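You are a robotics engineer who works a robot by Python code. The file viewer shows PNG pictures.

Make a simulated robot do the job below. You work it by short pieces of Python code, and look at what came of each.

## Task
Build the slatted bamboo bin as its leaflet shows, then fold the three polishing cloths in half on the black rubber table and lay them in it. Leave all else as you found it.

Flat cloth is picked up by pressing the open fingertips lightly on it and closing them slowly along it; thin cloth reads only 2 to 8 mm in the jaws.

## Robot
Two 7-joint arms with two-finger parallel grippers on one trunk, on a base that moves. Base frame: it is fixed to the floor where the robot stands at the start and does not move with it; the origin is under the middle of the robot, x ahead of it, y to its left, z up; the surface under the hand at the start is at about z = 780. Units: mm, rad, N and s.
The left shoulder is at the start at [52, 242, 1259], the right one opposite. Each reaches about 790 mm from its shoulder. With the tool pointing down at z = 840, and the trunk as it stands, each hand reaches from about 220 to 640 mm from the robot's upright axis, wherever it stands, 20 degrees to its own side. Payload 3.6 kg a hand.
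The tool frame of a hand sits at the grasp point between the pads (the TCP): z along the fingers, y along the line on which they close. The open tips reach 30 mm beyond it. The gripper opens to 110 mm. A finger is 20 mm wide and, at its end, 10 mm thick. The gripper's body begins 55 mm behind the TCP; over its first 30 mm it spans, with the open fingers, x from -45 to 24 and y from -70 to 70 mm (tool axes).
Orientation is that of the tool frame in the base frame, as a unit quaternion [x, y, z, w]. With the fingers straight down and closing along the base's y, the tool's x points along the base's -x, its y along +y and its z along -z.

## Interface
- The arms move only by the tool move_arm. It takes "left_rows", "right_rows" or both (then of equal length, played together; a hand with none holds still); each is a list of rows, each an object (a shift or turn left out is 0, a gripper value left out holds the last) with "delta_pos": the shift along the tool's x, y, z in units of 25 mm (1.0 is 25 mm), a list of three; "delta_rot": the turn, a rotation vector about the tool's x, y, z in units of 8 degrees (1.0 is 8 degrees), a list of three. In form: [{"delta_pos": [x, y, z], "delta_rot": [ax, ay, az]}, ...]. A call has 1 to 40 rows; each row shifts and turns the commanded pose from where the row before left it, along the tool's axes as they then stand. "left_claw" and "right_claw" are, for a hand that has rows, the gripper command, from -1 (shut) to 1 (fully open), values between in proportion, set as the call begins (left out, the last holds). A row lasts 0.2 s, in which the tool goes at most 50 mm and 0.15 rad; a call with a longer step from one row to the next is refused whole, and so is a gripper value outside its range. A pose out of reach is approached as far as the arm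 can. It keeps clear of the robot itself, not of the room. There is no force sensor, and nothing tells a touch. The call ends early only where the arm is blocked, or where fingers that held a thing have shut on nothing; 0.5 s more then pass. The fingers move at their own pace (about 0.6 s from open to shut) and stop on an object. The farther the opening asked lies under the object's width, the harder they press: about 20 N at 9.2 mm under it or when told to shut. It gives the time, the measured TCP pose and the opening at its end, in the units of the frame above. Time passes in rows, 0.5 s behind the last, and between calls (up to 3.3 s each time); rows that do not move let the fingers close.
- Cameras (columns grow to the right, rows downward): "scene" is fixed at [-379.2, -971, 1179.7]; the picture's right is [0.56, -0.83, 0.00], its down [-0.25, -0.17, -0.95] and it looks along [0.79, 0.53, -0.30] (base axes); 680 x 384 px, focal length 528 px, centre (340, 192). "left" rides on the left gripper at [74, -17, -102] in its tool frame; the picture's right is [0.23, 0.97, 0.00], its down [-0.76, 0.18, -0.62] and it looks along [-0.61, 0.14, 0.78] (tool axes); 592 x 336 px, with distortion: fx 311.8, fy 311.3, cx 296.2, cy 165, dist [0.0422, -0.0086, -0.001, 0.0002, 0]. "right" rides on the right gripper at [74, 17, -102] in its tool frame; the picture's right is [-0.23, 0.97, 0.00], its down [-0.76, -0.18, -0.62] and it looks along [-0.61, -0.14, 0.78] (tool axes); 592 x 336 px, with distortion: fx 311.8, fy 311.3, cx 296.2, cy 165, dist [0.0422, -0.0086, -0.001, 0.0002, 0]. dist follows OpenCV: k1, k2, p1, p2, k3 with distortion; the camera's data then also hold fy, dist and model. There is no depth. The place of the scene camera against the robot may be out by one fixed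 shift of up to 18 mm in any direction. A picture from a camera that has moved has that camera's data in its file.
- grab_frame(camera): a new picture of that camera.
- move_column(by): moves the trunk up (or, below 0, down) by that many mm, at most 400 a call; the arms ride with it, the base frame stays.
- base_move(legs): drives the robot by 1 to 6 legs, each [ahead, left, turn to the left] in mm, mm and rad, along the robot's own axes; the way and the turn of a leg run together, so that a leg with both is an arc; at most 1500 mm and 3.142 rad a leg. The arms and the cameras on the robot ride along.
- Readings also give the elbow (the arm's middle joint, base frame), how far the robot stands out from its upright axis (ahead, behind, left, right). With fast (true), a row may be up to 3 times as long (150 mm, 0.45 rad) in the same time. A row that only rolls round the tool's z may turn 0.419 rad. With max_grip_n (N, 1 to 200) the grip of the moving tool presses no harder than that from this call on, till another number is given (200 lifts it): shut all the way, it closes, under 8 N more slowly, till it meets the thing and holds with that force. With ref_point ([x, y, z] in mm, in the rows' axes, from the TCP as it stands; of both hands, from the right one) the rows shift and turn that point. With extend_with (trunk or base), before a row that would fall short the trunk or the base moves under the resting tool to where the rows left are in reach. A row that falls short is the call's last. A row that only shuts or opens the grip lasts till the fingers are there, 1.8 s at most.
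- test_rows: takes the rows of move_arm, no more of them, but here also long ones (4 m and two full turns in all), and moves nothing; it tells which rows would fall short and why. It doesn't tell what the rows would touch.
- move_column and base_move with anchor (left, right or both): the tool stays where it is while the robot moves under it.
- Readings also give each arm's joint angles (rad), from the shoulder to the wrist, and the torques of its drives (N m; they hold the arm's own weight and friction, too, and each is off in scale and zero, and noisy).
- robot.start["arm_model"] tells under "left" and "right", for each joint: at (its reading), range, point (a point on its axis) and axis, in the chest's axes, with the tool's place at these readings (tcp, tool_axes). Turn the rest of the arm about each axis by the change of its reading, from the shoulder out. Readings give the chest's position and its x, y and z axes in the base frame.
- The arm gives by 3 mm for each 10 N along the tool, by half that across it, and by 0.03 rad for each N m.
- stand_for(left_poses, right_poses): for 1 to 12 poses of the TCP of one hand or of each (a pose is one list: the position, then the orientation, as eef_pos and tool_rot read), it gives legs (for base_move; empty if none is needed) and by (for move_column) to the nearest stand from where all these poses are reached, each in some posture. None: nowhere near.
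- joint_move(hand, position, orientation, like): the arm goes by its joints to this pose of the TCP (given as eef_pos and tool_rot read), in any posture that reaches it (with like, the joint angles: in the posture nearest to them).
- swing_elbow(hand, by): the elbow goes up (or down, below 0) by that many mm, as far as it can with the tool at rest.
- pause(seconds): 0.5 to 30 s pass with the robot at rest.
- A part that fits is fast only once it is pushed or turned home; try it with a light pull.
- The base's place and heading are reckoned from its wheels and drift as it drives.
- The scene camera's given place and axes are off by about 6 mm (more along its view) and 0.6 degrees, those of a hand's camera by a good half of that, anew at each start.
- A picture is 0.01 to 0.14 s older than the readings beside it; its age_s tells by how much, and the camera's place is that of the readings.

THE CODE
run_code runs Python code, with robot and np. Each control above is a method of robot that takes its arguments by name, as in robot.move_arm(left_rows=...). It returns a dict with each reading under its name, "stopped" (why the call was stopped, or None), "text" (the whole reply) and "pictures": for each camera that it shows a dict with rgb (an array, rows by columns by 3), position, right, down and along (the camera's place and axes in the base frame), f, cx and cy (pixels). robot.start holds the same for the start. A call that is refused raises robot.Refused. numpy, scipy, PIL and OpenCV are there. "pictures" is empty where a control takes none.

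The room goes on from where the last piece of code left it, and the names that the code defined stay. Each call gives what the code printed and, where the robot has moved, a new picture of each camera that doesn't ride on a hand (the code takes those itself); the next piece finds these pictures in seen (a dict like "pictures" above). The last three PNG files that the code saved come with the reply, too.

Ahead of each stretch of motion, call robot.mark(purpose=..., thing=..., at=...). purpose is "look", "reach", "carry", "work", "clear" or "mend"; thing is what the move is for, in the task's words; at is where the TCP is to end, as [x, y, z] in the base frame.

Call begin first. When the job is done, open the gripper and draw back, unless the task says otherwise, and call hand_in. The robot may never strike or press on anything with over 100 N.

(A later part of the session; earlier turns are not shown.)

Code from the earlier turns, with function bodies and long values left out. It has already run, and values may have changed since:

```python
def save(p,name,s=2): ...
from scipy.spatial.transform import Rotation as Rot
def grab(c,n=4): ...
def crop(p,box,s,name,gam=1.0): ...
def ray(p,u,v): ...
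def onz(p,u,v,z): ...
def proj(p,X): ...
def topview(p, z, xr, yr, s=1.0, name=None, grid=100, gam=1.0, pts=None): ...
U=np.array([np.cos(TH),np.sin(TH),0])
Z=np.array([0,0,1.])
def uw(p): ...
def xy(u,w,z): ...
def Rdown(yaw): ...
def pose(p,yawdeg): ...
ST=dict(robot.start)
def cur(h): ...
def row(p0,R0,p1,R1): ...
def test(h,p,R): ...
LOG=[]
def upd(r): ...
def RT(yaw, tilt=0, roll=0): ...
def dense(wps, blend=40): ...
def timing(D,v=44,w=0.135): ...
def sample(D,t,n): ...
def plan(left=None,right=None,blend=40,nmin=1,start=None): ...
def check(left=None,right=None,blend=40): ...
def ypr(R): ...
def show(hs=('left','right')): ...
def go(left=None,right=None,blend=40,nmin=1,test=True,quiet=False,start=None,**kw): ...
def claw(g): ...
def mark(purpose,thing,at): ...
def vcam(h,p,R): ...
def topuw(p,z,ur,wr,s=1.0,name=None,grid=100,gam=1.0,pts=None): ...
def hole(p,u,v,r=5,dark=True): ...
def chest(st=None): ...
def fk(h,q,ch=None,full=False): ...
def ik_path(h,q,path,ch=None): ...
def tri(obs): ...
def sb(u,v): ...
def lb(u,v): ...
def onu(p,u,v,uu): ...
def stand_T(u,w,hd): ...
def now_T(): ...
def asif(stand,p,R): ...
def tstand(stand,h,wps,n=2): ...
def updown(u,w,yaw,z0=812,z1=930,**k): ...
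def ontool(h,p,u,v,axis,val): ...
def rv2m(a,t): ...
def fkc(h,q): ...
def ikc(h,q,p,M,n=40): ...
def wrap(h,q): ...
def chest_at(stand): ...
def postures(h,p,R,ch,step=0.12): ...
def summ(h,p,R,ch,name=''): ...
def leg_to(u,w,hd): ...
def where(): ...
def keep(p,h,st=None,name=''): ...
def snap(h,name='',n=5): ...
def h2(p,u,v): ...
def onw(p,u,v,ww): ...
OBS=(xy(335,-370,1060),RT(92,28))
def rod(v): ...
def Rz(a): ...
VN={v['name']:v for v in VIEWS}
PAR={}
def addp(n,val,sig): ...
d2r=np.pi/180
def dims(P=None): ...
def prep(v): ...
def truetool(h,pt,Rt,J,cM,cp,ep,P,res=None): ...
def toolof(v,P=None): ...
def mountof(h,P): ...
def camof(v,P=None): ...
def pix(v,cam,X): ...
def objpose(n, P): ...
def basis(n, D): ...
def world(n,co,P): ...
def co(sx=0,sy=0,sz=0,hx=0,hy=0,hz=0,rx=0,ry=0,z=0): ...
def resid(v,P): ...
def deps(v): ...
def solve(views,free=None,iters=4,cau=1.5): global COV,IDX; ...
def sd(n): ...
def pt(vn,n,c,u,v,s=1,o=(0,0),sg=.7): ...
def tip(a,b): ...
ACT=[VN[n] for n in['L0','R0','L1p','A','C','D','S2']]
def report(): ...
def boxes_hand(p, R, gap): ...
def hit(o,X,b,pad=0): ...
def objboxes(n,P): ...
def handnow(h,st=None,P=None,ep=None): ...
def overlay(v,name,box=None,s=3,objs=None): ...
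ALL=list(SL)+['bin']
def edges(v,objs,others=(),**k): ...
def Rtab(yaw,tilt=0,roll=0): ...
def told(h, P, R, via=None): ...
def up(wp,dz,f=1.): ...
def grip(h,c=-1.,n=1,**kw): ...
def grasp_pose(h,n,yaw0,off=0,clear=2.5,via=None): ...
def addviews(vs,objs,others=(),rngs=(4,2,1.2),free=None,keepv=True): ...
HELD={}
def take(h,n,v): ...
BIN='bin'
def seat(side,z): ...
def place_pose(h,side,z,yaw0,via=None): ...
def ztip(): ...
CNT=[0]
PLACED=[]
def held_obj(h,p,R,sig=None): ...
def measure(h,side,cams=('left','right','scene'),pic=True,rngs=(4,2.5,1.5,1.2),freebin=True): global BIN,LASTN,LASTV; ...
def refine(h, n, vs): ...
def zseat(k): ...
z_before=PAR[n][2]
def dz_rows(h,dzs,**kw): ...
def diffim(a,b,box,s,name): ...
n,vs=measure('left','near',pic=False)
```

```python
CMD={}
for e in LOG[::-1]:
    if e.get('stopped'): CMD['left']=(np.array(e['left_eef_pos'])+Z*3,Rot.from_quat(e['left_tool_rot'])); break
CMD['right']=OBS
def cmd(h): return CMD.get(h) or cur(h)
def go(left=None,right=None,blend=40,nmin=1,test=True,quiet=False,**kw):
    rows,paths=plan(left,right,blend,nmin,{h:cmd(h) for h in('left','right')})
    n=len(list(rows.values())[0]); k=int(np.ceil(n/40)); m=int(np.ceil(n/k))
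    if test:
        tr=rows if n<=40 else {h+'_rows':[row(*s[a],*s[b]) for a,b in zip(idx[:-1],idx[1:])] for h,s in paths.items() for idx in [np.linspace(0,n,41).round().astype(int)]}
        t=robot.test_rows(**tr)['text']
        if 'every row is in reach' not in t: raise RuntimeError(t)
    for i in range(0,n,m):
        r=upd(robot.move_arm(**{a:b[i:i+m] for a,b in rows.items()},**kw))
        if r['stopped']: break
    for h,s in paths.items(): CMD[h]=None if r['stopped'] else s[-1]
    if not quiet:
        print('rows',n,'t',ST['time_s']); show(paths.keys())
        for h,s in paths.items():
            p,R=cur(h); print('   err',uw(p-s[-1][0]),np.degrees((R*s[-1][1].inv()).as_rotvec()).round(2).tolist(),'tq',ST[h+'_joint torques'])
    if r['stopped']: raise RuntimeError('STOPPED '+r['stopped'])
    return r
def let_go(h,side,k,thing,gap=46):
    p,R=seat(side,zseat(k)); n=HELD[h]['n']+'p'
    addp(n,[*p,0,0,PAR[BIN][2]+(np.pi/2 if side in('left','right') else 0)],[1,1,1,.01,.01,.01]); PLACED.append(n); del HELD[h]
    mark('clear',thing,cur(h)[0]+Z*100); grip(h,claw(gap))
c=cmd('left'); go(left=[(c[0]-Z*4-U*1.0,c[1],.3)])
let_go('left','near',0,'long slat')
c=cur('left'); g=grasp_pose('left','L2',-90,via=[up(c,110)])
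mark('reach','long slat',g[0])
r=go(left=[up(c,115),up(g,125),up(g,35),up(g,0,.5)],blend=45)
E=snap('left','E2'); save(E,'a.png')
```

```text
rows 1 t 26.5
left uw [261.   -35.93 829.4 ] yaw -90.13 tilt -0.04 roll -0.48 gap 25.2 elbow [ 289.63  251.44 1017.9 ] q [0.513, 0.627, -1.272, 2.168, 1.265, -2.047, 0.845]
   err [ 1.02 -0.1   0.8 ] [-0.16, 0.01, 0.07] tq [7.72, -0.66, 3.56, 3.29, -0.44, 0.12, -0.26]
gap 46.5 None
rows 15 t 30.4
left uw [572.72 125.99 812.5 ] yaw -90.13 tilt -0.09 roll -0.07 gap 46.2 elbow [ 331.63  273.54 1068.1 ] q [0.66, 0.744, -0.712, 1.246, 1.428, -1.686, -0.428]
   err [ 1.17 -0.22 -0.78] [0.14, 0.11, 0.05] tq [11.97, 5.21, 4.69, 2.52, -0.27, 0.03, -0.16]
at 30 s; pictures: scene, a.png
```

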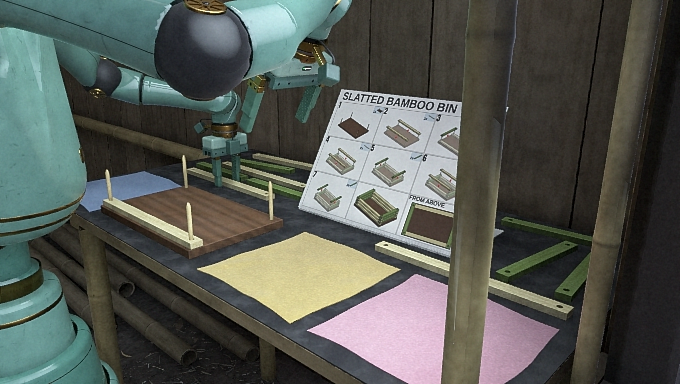

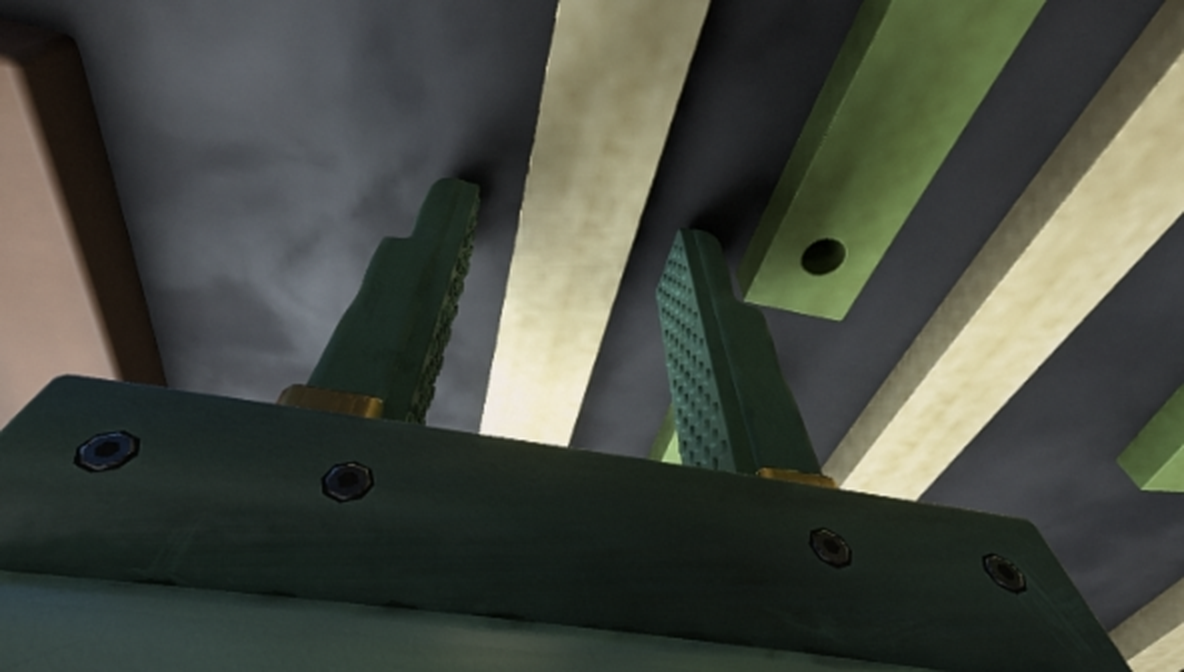

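```python
def statics(): return [a for a in ALL if not a.startswith('bin')]+[BIN]
def learn(v):
    addviews([v],statics(),PLACED,rngs=(5,2.5,1.5)); solve(ACT,iters=2,cau=1.); edges(v,statics(),PLACED,rng=1.2); solve(ACT,iters=2,cau=1.)
    print('view residual',PAR['v'+v['name']]/([1]*3+[d2r]*3))
def carry(h,side,k,yaw0,thing,via=None,lift=130):
    c=cur(h); via=[up(c,lift,.8)]+list(via or [])
    hv=place_pose(h,side,ztip()+7,yaw0,via)
    mark('carry',thing,place_pose(h,side,zseat(k),yaw0,via)[0])
    go(**{h:via+[up(hv,20),up(hv,0,.5)]},blend=25)
def insert(h,side,k,yaw0,thing):
    refine(h,LASTN,LASTV)
    a=place_pose(h,side,ztip()+1,yaw0); b=place_pose(h,side,zseat(k)-2,yaw0); mark('work',thing,b[0])
    wps=[up(a,0,.25)]
    if zseat(k)+10<ztip()-22: wps+=[up(place_pose(h,side,ztip()-16,yaw0),0,.25),up(b,8,.45)]
    go(**{h:wps+[up(b,0,.2)]},blend=3)
learn(E); take('left','L2',E)
grip('left'); carry('left','far',0,-90,'long slat')
n,vs=measure('left','far')
```

```text
E2 246 med 0.13 [-0.29  0.15  0.96 -0.   -0.1   0.01]
view residual [-0.1   0.04  0.42 -0.01 -0.02  0.01]
in hand before closing [-0.31 -0.77 32.98] [179.9    0.05  90.12]
gap 25.2 None
rows 10 t 33.5
left uw [452.48 -36.63 919.7 ] yaw -90.13 tilt 0.15 roll -0.17 gap 25.2 elbow [ 357.73  236.23 1077.  ] q [0.827, 0.66, -0.967, 1.852, 1.717, -2.161, 0.506]
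   err [ 1.28 -0.28 -0.82] [-0.16, 0.12, -0.19] tq [12.78, 0.21, 6.0, 2.66, -0.22, 0.05, -0.19]
points [('l25', 31, 0, 0.09), ('r25', 45, 81, 0.1), ('s25', 37, 67, 0.13)]
slat - predicted [-0.31 -0.19  1.19  0.03 -0.13  0.02] sd [0.22 0.76 0.27 0.13 0.53 0.1 ] bin moved [0.09 0.57 0.01]
  hole - peg tip [ 0.64 -0.81  6.65]
  hole - peg tip [ 0.17 -0.81  7.55]
  slat roll -0.09
at 33 s; pictures: scene, a.png, b.png, c.png
```

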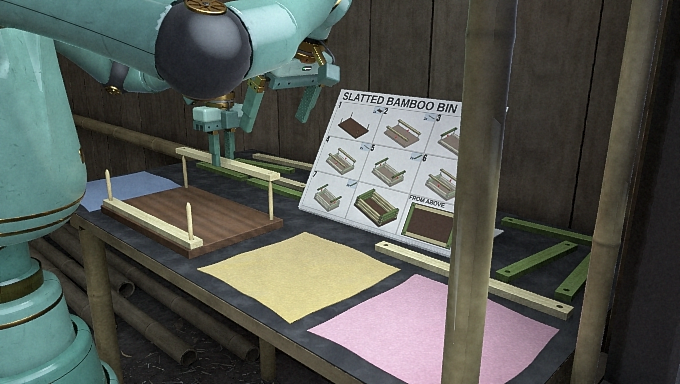

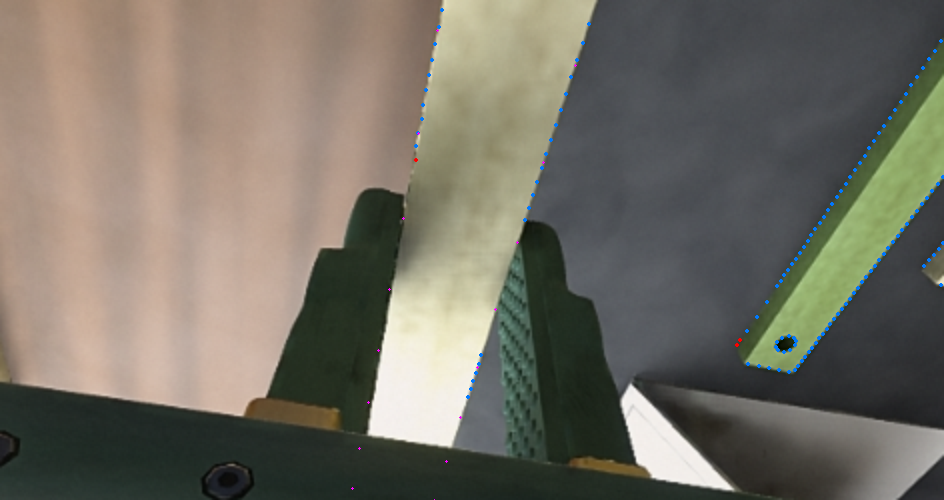

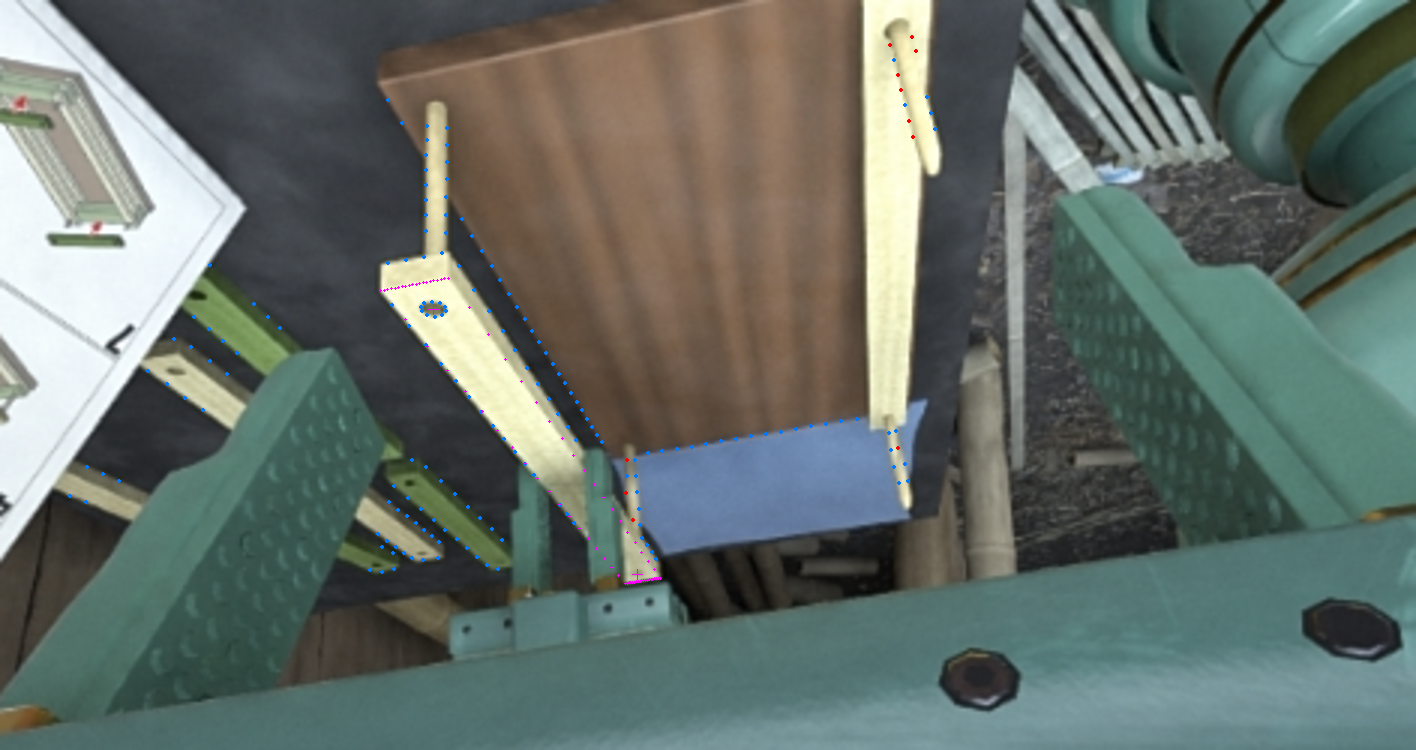

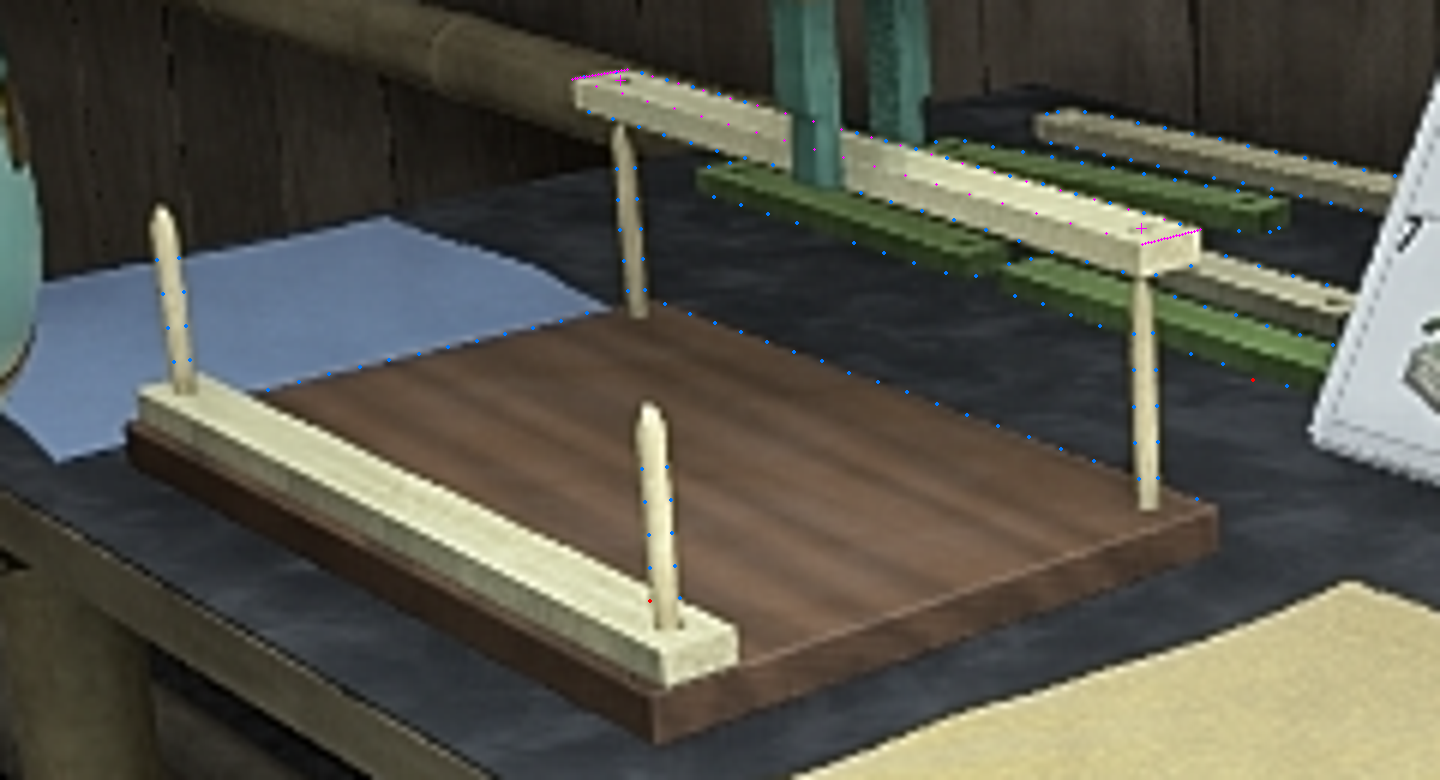

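```python
def sync(h): CMD[h]=(cur(h)[0],cmd(h)[1])
sync('left')
insert('left','far',0,-90,'long slat')
n,vs=measure('left','far',pic=False); print('slat z',PAR[n][2],'seat',zseat(0))
crop(vs[2],(80,135,320,265),5,'a.png')
```

```text
rows 7 t 35.3
left uw [452.48 -35.41 830.4 ] yaw -90.13 tilt 0.14 roll -0.34 gap 25.2 elbow [ 326.3   225.17 1037.1 ] q [0.658, 0.574, -0.935, 1.656, 1.4, -1.925, 0.243]
   err [0.23 0.52 2.66] [-0.19, -0.12, -0.09] tq [9.66, 0.85, 3.54, 2.31, 0.23, -0.03, -0.24]
points [('l28', 21, 0, 0.11), ('r28', 14, 48, 0.13), ('s28', 34, 46, 0.11)]
slat - predicted [ 0.52 -0.38  0.36  0.12  0.04  0.04] sd [0.32 1.64 0.37 0.17 0.72 0.13] bin moved [ 0.09  0.21 -0.02]
  hole - peg tip [  0.3   -0.1  -82.08]
  hole - peg tip [  0.64  -0.1  -82.12]
  slat roll -0.08
slat z 797.1164253003891 seat 796.4577873002282
at 35 s; pictures: scene, a.png
```

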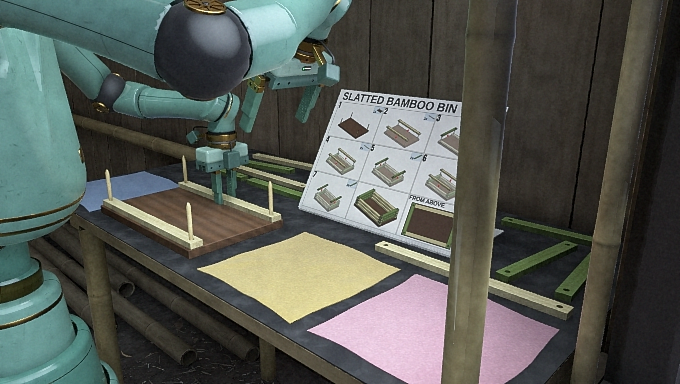

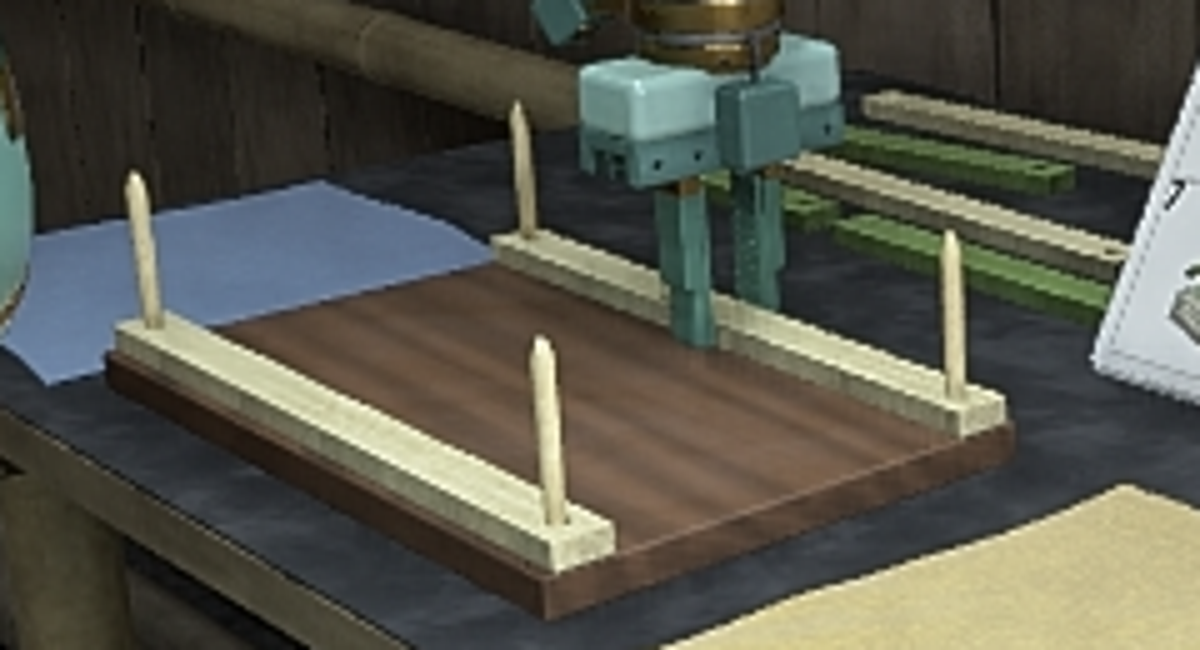

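```python
def fetch(h,n,yaw0,thing,lift=75,off=0,via=None,**kw):
    c=cmd(h); v=[up(c,lift)] if lift else []; v+=list(via or [])
    g=grasp_pose(h,n,yaw0,off,via=v); top=max(60,(c[0][2]+lift-g[0][2]) if not via else 60)
    mark('reach',thing,g[0])
    go(**{h:v+[up(g,top),up(g,30),up(g,0,.5)]},blend=45,**kw)
    CNT[0]+=1; E=snap(h,'E%d'%CNT[0]); learn(E); overlay(E,'a.png',s=2)
    p,R=toolof(E); t,Q=objpose(n,PAR); print('slat in tool',R.T@(t-p),Rot.from_matrix(R.T@Q).as_euler('xyz',degrees=True))
    return E
let_go('left','far',0,'long slat')
E=fetch('left','G2',-90,'short slat',lift=55)
```

```text
gap 46.5 None
rows 9 t 38.0
left uw [625.97 -15.11 812.7 ] yaw -90.13 tilt 0.09 roll 0.07 gap 46.2 elbow [ 381.68  113.38 1093.1 ] q [1.023, 0.288, -0.848, 0.595, 1.299, -1.576, -0.545]
   err [ 0.42  0.26 -0.04] [-0.01, 0.17, -0.2] tq [17.85, -0.2, 2.58, 3.03, -0.19, 0.07, -0.19]
E31 149 med 0.10 [-0.63 -0.    0.12  0.    0.01 -0.05]
view residual [-0.23 -0.    0.11 -0.    0.01 -0.03]
slat in tool [-0.35  0.41 32.4 ] [-179.91    0.23   89.87]
at 38 s; pictures: scene, a.png
```

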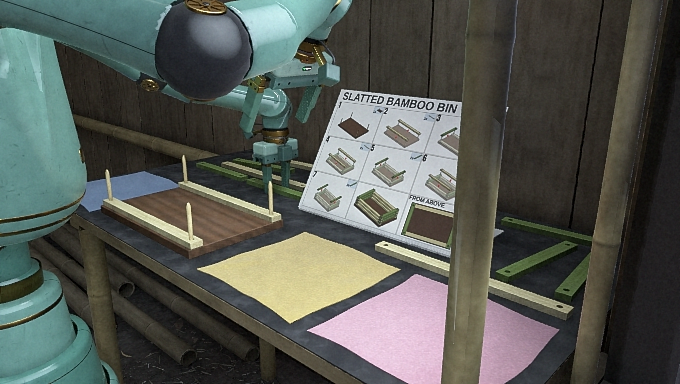

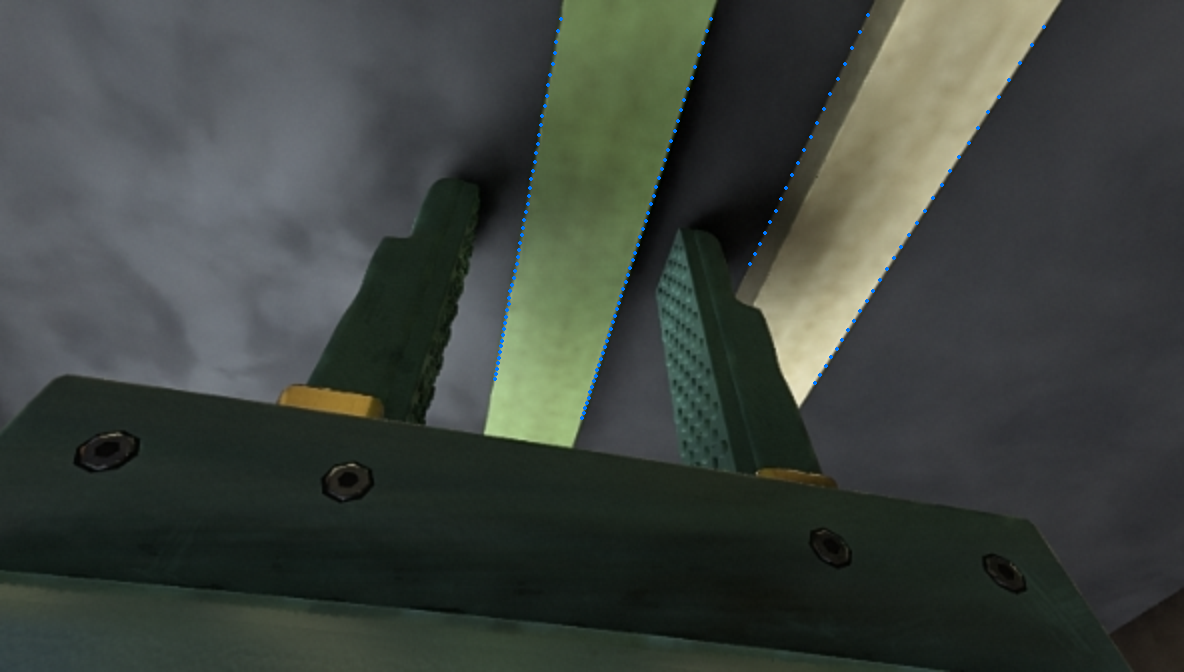

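```python
take('left','G2',E); grip('left'); carry('left','right',1,0,'short slat'); sync('left')
n,vs=measure('left','right')
```

```text
in hand before closing [-0.35  0.41 32.4 ] [-179.91    0.23   89.87]
gap 25.2 None
rows 17 t 42.5
left uw [ 355.5  -202.16  919.6 ] yaw -0.20 tilt 0.25 roll 0.21 gap 25.2 elbow [ 366.1    85.74 1076.8 ] q [1.005, 0.204, -1.271, 1.665, 1.689, -2.166, 2.443]
   err [ 0.85 -0.27 -0.1 ] [-0.11, 0.1, -0.26] tq [13.83, -3.86, 6.22, 3.19, -0.15, 0.08, -0.23]
points [('l32', 50, 16, 0.19), ('r32', 92, 40, 0.11), ('s32', 37, 46, 0.11)]
slat - predicted [-0.8   0.31  0.5   0.2  -0.22  0.26] sd [0.31 0.3  0.21 0.12 0.42 0.12] bin moved [ 0.12 -0.37 -0.02]
  hole - peg tip [-0.18  0.41  7.63]
  hole - peg tip [-0.18  0.5   6.4 ]
  slat roll -0.18
at 43 s; pictures: scene, a.png, b.png, c.png
```

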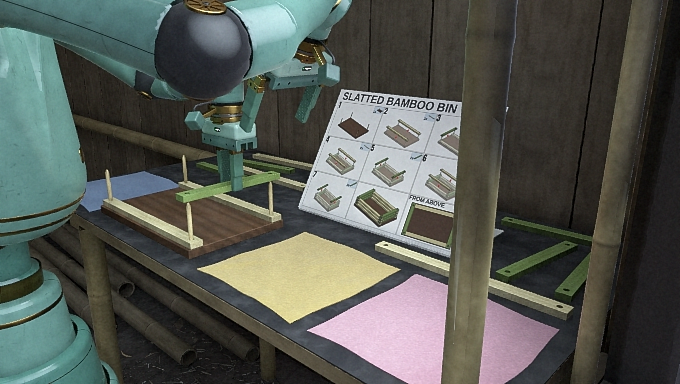

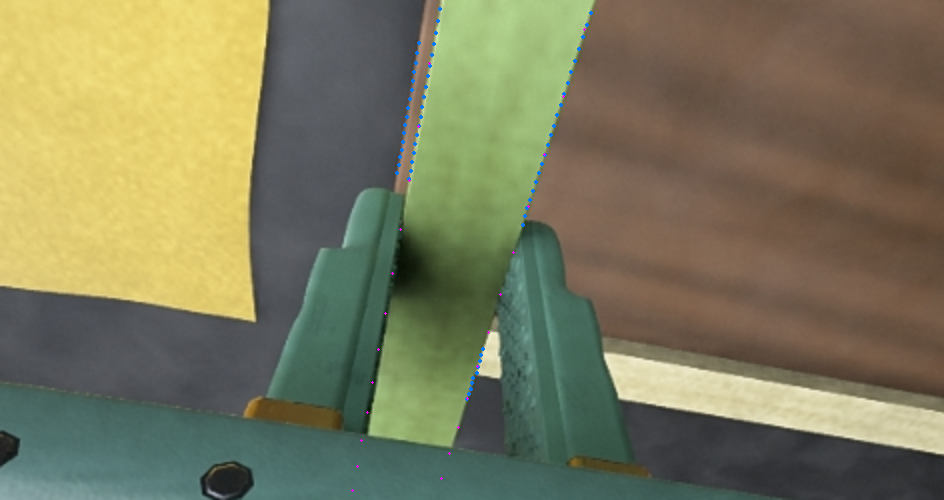

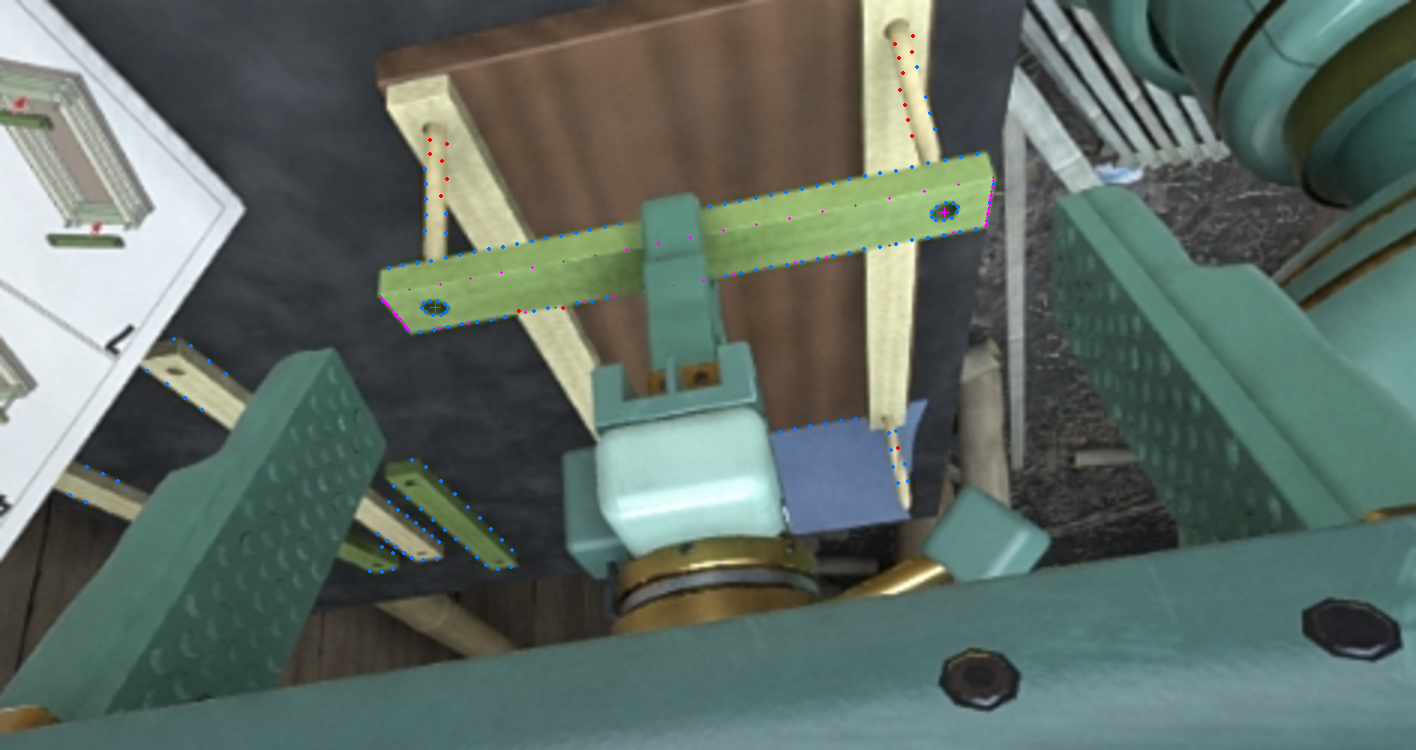

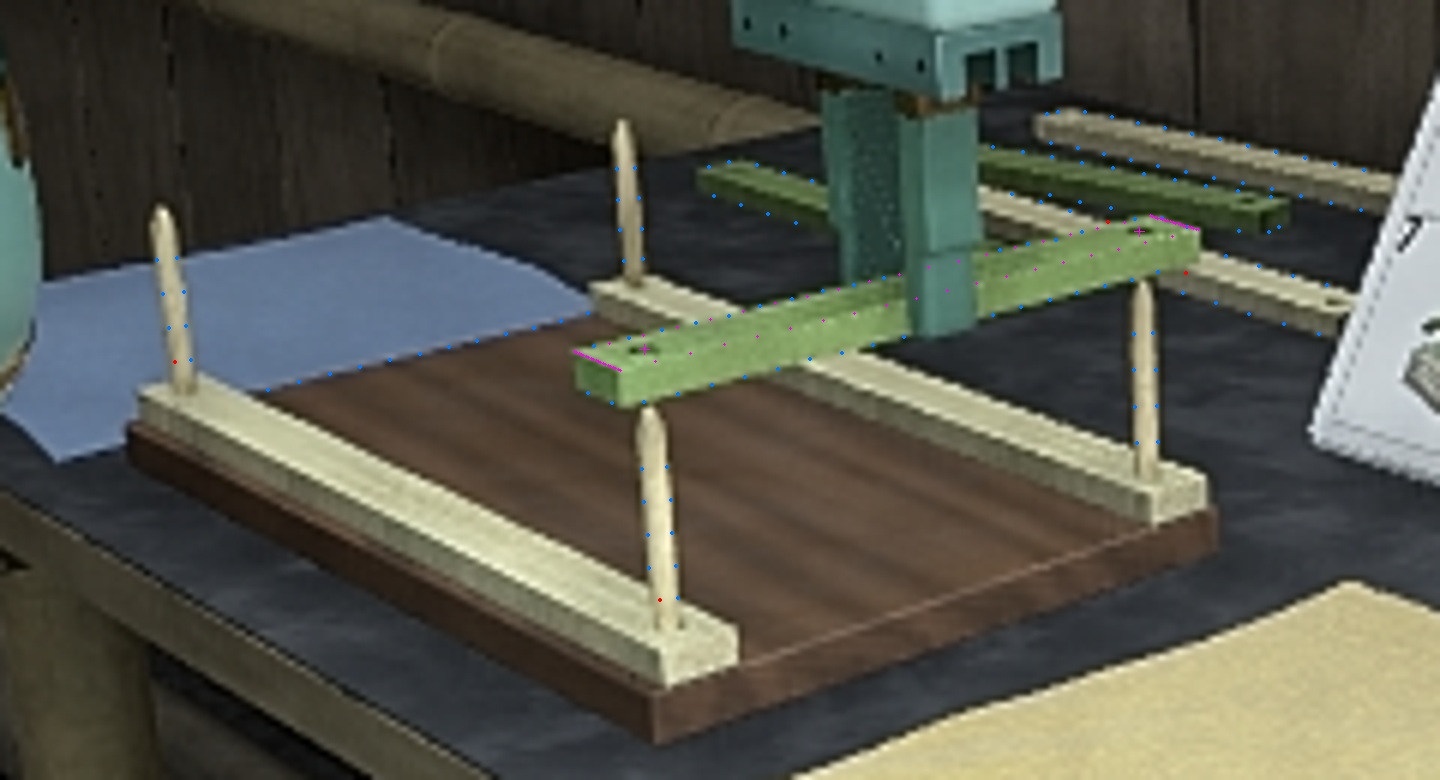

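```python
def finish(h,side,k,yaw0,thing,cams=('left','right','scene')):
    insert(h,side,k,yaw0,thing)
    n,vs=measure(h,side,cams=cams,pic=False); dz=PAR[n][2]-zseat(k); print('slat z',PAR[n][2],'seat',zseat(k))
    crop(vs[-1],(80,135,320,265),5,'c.png')
    assert abs(dz)<2 and abs(PAR[n][3])<0.012,'not seated'
    let_go(h,side,k,thing)
finish('left','right',1,0,'short slat')
E=fetch('left','G1',-90,'short slat',lift=95)
```

```text
rows 6 t 44.1
left uw [ 356.08 -202.68  841.8 ] yaw -0.20 tilt 0.48 roll 0.30 gap 25.2 elbow [ 336.45   86.81 1042.9 ] q [0.867, 0.173, -1.281, 1.497, 1.414, -1.95, 2.211]
   err [0.38 0.02 2.27] [-0.13, 0.14, 0.01] tq [12.26, -5.03, 4.0, 2.73, -0.15, 0.26, -0.06]
points [('l35', 51, 18, 0.12), ('r35', 46, 34, 0.11), ('s35', 28, 42, 0.11)]
slat - predicted [ 0.22 -0.65  0.6  -0.08 -0.07  0.02] sd [0.39 0.33 0.26 0.18 0.62 0.12] bin moved [-0.02  0.01 -0.  ]
  hole - peg tip [  0.48  -0.1  -70.35]
  hole - peg tip [  0.48  -0.07 -70.65]
  slat roll 0.03
slat z 808.6169502026535 seat 808.1099262140013
gap 46.2 None
rows 18 t 48.9
left uw [629.01 236.31 812.9 ] yaw -90.78 tilt -0.01 roll -0.16 gap 45.8 elbow [ 353.21  264.78 1088.1 ] q [0.775, 0.733, -0.576, 0.777, 1.4, -1.587, -0.929]
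   err [-0.21  0.18  0.55] [0.08, -0.04, -0.04] tq [12.74, 4.65, 2.92, 1.98, -0.06, 0.06, -0.07]
E38 249 med 0.15 [-0.08  0.34 -0.85 -0.19 -0.08  0.02]
view residual [-0.14  0.24 -0.4  -0.09 -0.04  0.01]
slat in tool [-0.72  0.6  32.  ] [-179.91    0.01   89.88]
at 49 s; pictures: scene, c.png, a.png
```

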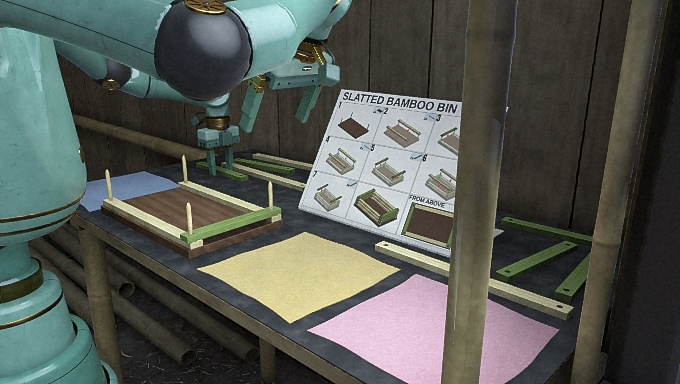

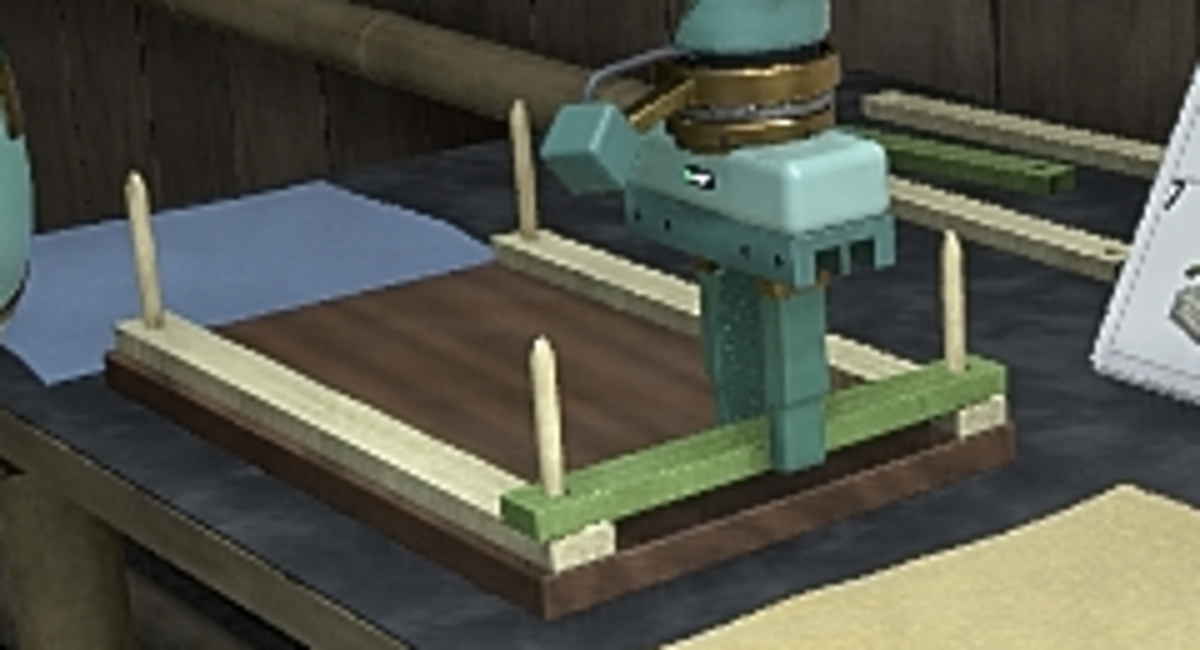

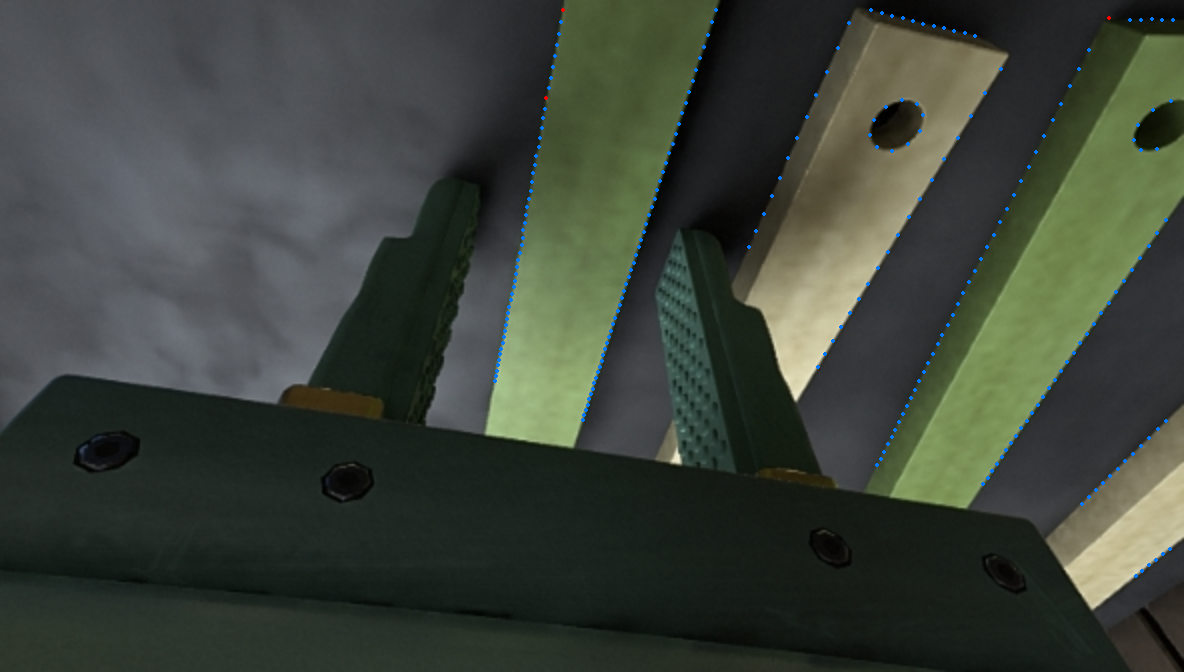

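```python
take('left','G1',E); grip('left'); carry('left','left',1,0,'short slat'); sync('left')
n,vs=measure('left','left',pic=False); overlay(vs[2],'c.png',(80,135,320,265),5,[n])
```

```text
in hand before closing [-0.72  0.6  32.  ] [-179.91    0.01   89.88]
gap 25.2 None
rows 17 t 53.6
left uw [354.42 129.73 918.6 ] yaw 0.03 tilt 0.59 roll 0.18 gap 25.2 elbow [ 270.1   403.27 1158.  ] q [0.288, 1.281, -0.712, 2.382, 1.536, -1.742, 1.901]
   err [-0.14  0.09 -0.49] [-0.2, -0.1, -0.01] tq [6.27, 7.02, 4.97, 2.4, -0.14, 0.09, -0.2]
points [('l39', 48, 0, 0.13), ('r39', 22, 52, 0.14), ('s39', 35, 44, 0.12)]
slat - predicted [ 0.15 -0.14 -0.25 -0.    0.02  0.15] sd [0.67 0.48 0.25 0.16 0.56 0.13] bin moved [-0.01 -0.05 -0.06]
  hole - peg tip [-0.44 -0.02  5.95]
  hole - peg tip [-0.44  0.51  6.2 ]
  slat roll 0.15
at 54 s; pictures: scene, c.png
```

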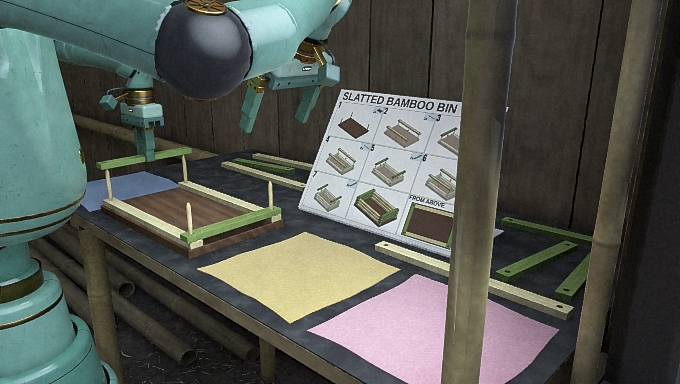

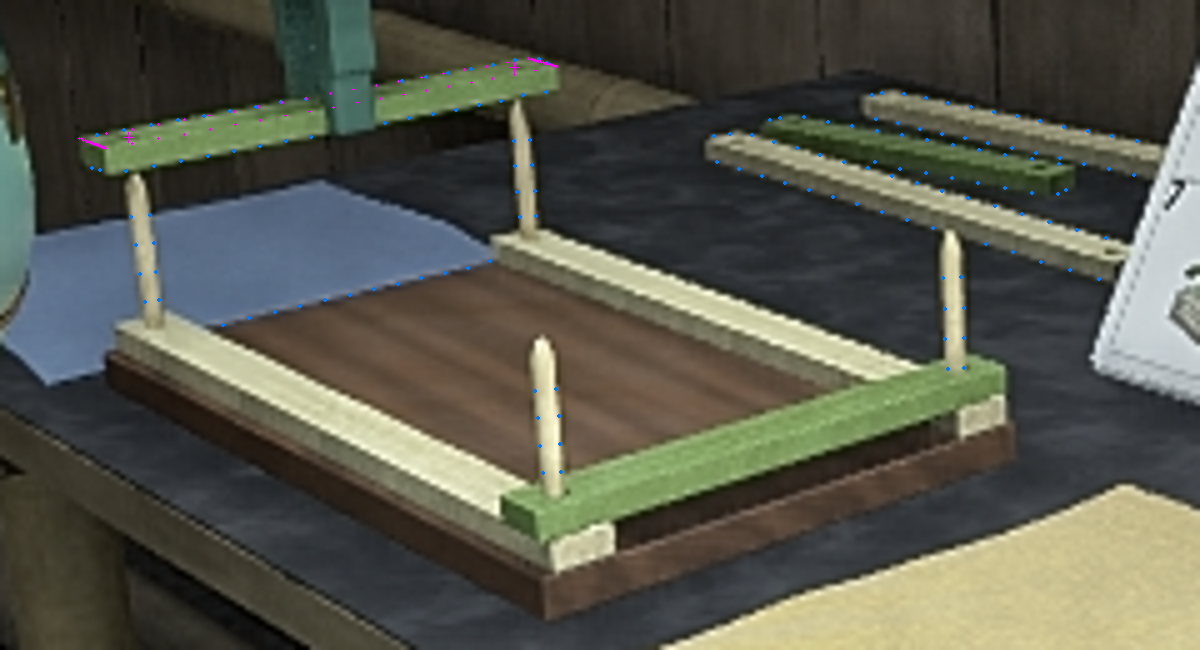

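```python
finish('left','left',1,0,'short slat')
c=cmd('left'); t,R=objpose('L3',PAR)
hv=told('left',t+Z*(32.5+125),Rtab(-90+np.degrees(PAR['L3'][2])),[up(c,95)])
mark('reach','long slat',hv[0]-Z*125)
go(left=[up(c,95),hv],blend=45)
def column(by,**kw):
    old={h:(cur(h),cmd(h)) for h in('left','right')}
    r=upd(robot.move_column(by=float(by),**kw)); print(r['stopped']); where(); show()
    for h in old: CMD[h]=None
    return r
column(-90,anchor='right')
```

```text
rows 6 t 55.1
left uw [355.06 129.53 841.8 ] yaw -0.09 tilt 0.58 roll 0.07 gap 25.2 elbow [ 255.95  389.94 1114.  ] q [0.19, 1.143, -0.778, 2.192, 1.292, -1.611, 1.772]
   err [-0.15  0.16  2.22] [-0.08, -0.07, 0.04] tq [4.69, 4.22, 3.08, 2.66, 0.12, 0.74, -0.25]
points [('l42', 48, 0, 0.12), ('r42', 31, 34, 0.12), ('s42', 26, 29, 0.11)]
slat - predicted [-0.32 -0.55  0.17  0.03  0.36 -0.02] sd [0.68 0.48 0.33 0.23 0.58 0.13] bin moved [ 0.09  0.08 -0.02]
  hole - peg tip [ -0.76  -0.21 -71.  ]
  hole - peg tip [ -0.76  -0.14 -70.85]
  slat roll 0.31
slat z 808.3056315826345 seat 808.3019703639088
gap 46.2 None
rows 16 t 59.4
left uw [682.86 115.26 938.  ] yaw -90.21 tilt 0.07 roll -0.09 gap 46.2 elbow [ 404.   195.1 1137. ] q [1.115, 0.562, -0.648, 0.759, 1.471, -1.962, -0.581]
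   err [-0.29 -0.24  0.14] [-0.05, 0.1, -0.1] tq [17.7, 2.0, 3.07, 3.68, -0.24, 0.05, -0.15]
None
base uw [-18.78 -57.95] hd -22.03 chest [  33.89  -78.49 1171.  ] pitch 9.3 out [650.0, 320.0, 510.0, 520.0] travel [-285.0, 478.0]
left uw [683.14 115.41 847.8 ] yaw -90.21 tilt -0.03 roll -0.32 gap 46.2 elbow [ 408.11  207.92 1016.8 ] q [1.033, 0.6, -0.469, 1.0, 1.471, -2.122, -0.449]
right uw [ 334.47 -370.08 1060.6 ] yaw 91.83 tilt 27.95 roll -0.08 gap 109.9 elbow [  98.86 -586.64 1124.9 ] q [1.491, 0.792, -1.049, 1.841, 2.587, -2.044, -0.22]
at 61 s; pictures: scene, c.png
```

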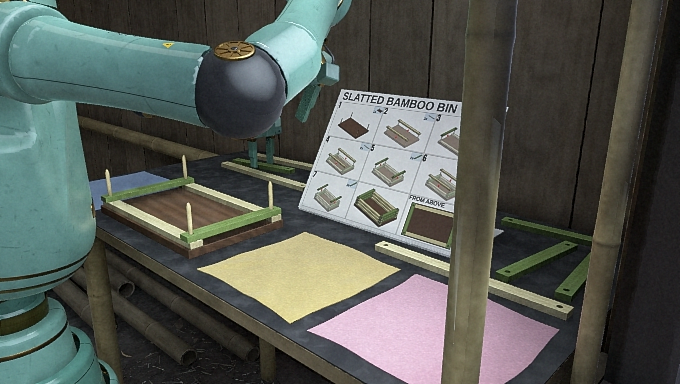

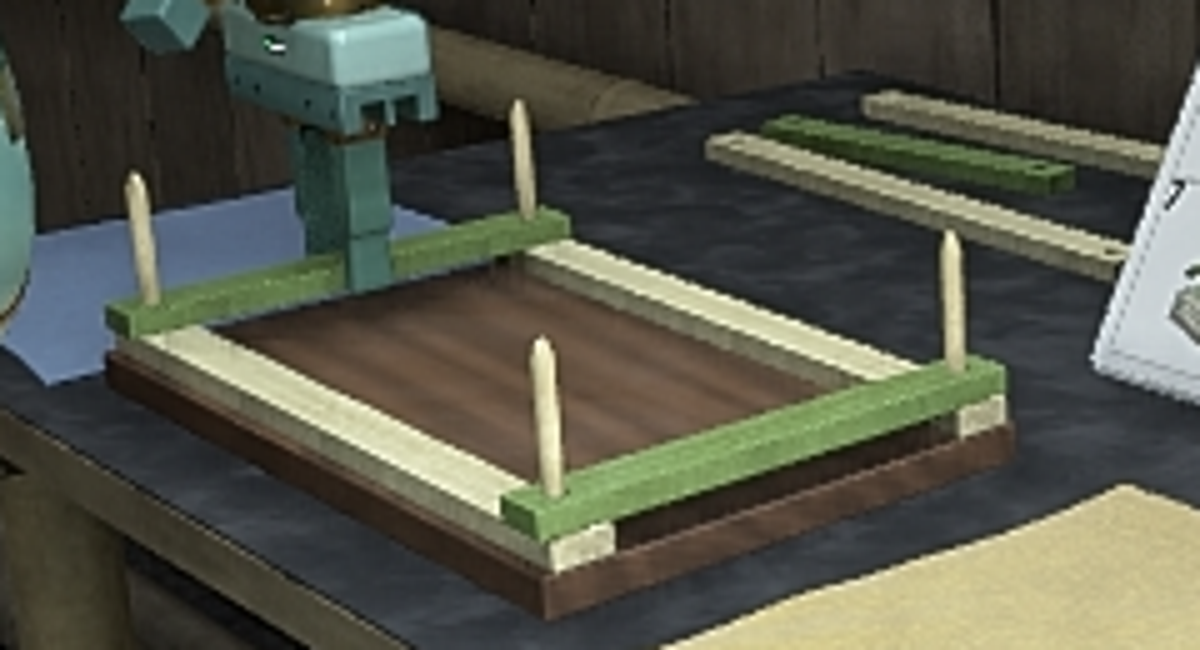

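```python
g=grasp_pose('left','L3',-90); go(left=[up(g,0,.5)])
CNT[0]+=1; E=snap('left','E%d'%CNT[0]); learn(E); overlay(E,'a.png',s=2)
p,R=toolof(E); t,Q=objpose('L3',PAR); print('slat in tool',R.T@(t-p),Rot.from_matrix(R.T@Q).as_euler('xyz',degrees=True))
```

```text
rows 3 t 62.1
left uw [683.14 116.01 813.  ] yaw -90.21 tilt -0.10 roll -0.24 gap 46.2 elbow [ 405.    201.44 1009.9 ] q [1.011, 0.572, -0.485, 0.913, 1.382, -1.984, -0.553]
   err [-0.19  0.32  0.18] [0.09, -0.06, -0.11] tq [16.14, 3.71, 3.86, 3.74, -0.07, 0.01, -0.14]
E45 231 med 0.09 [ 0.3   0.02  1.11  0.05 -0.06  0.  ]
view residual [ 0.21 -0.02  0.75  0.04 -0.04 -0.  ]
slat in tool [-0.51  0.02 33.51] [179.87  -0.03  89.97]
at 62 s; pictures: scene, a.png
```

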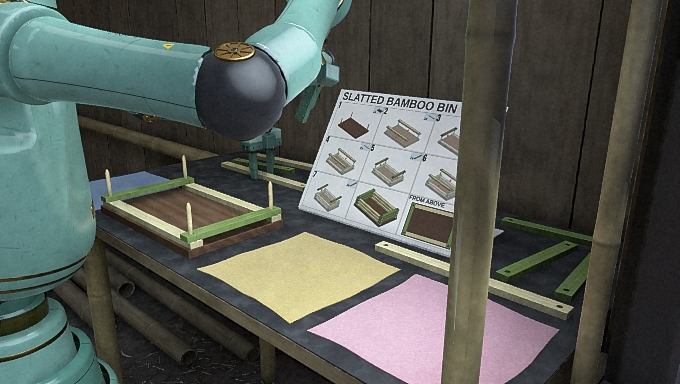

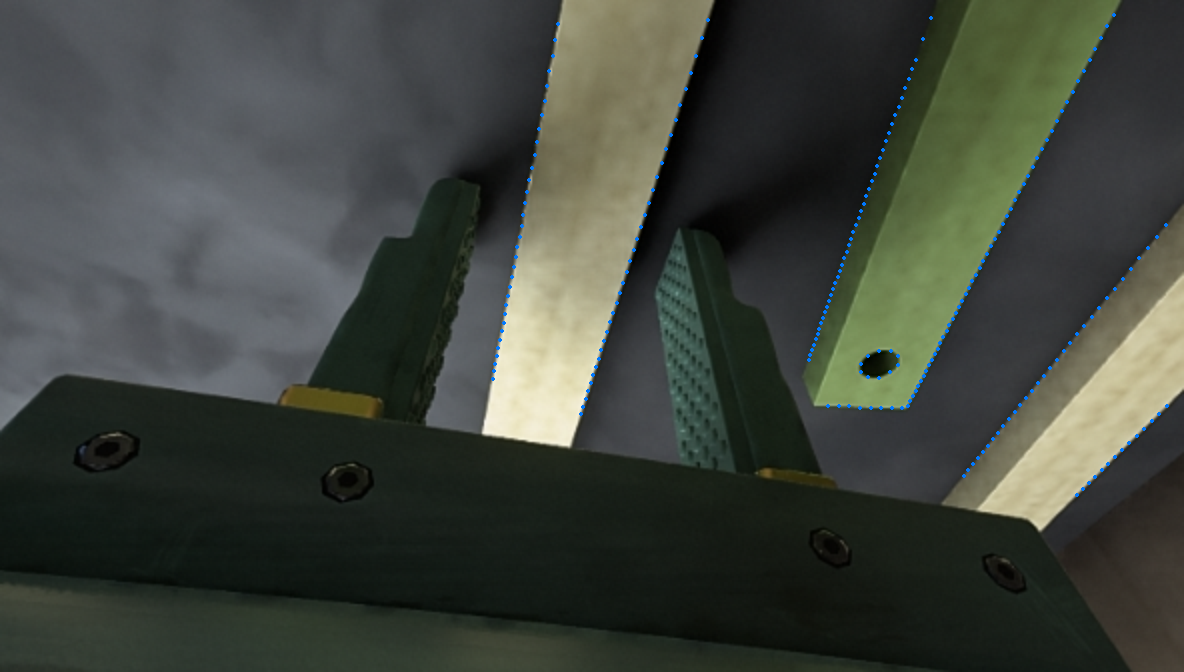

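```python
take('left','L3',E); grip('left')
mark('carry','long slat',xy(259,-35,853))
column(90,anchor='right')
c=cur('left')
hv=place_pose('left','near',ztip()+7,-90)
go(left=[(c[0]-U*130+Z*38,c[1]),up(hv,20),up(hv,0,.5)],blend=25); sync('left')
n,vs=measure('left','near',pic=False); overlay(vs[2],'c.png',(80,135,320,265),5,[n])
```

```text
in hand before closing [-0.51  0.02 33.51] [179.87  -0.03  89.97]
gap 25.2 None
None
base uw [-18.78 -57.95] hd -22.03 chest [   9.6   -68.65 1261.5 ] pitch 5.1 out [650.0, 320.0, 510.0, 510.0] travel [-375.0, 388.0]
left uw [682.86 115.26 901.9 ] yaw -90.13 tilt -0.01 roll -0.16 gap 25.2 elbow [ 398.56  166.77 1119.9 ] q [1.058, 0.44, -0.36, 0.63, 1.15, -1.895, -0.735]
right uw [ 334.77 -370.04 1058.9 ] yaw 91.89 tilt 28.20 roll -0.16 gap 109.9 elbow [  75.26 -564.12 1164.9 ] q [1.206, 0.742, -1.045, 1.733, 2.342, -1.941, -0.435]
rows 13 t 68.2
left uw [260.62 -36.7  921.9 ] yaw -89.56 tilt -0.00 roll 0.00 gap 25.2 elbow [ 320.25  236.24 1036.9 ] q [0.651, 0.618, -1.196, 2.391, 1.74, -2.447, 1.244]
   err [ 0.64 -0.81  1.82] [0.02, 0.32, 0.37] tq [8.11, -0.35, 4.42, 3.94, -0.19, 0.03, -0.21]
points [('l46', 34, 11, 0.25), ('r46', 45, 29, 0.25), ('s46', 35, 30, 0.11)]
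slat - predicted [ 0.31  0.6   1.74  0.01 -0.34  0.05] sd [0.28 0.78 0.25 0.1  0.63 0.07] bin moved [-0.5  -0.17 -0.01]
  hole - peg tip [-0.51  0.42 10.26]
  hole - peg tip [ 2.3   0.44 10.71]
  slat roll -0.04
at 68 s; pictures: scene, c.png
```

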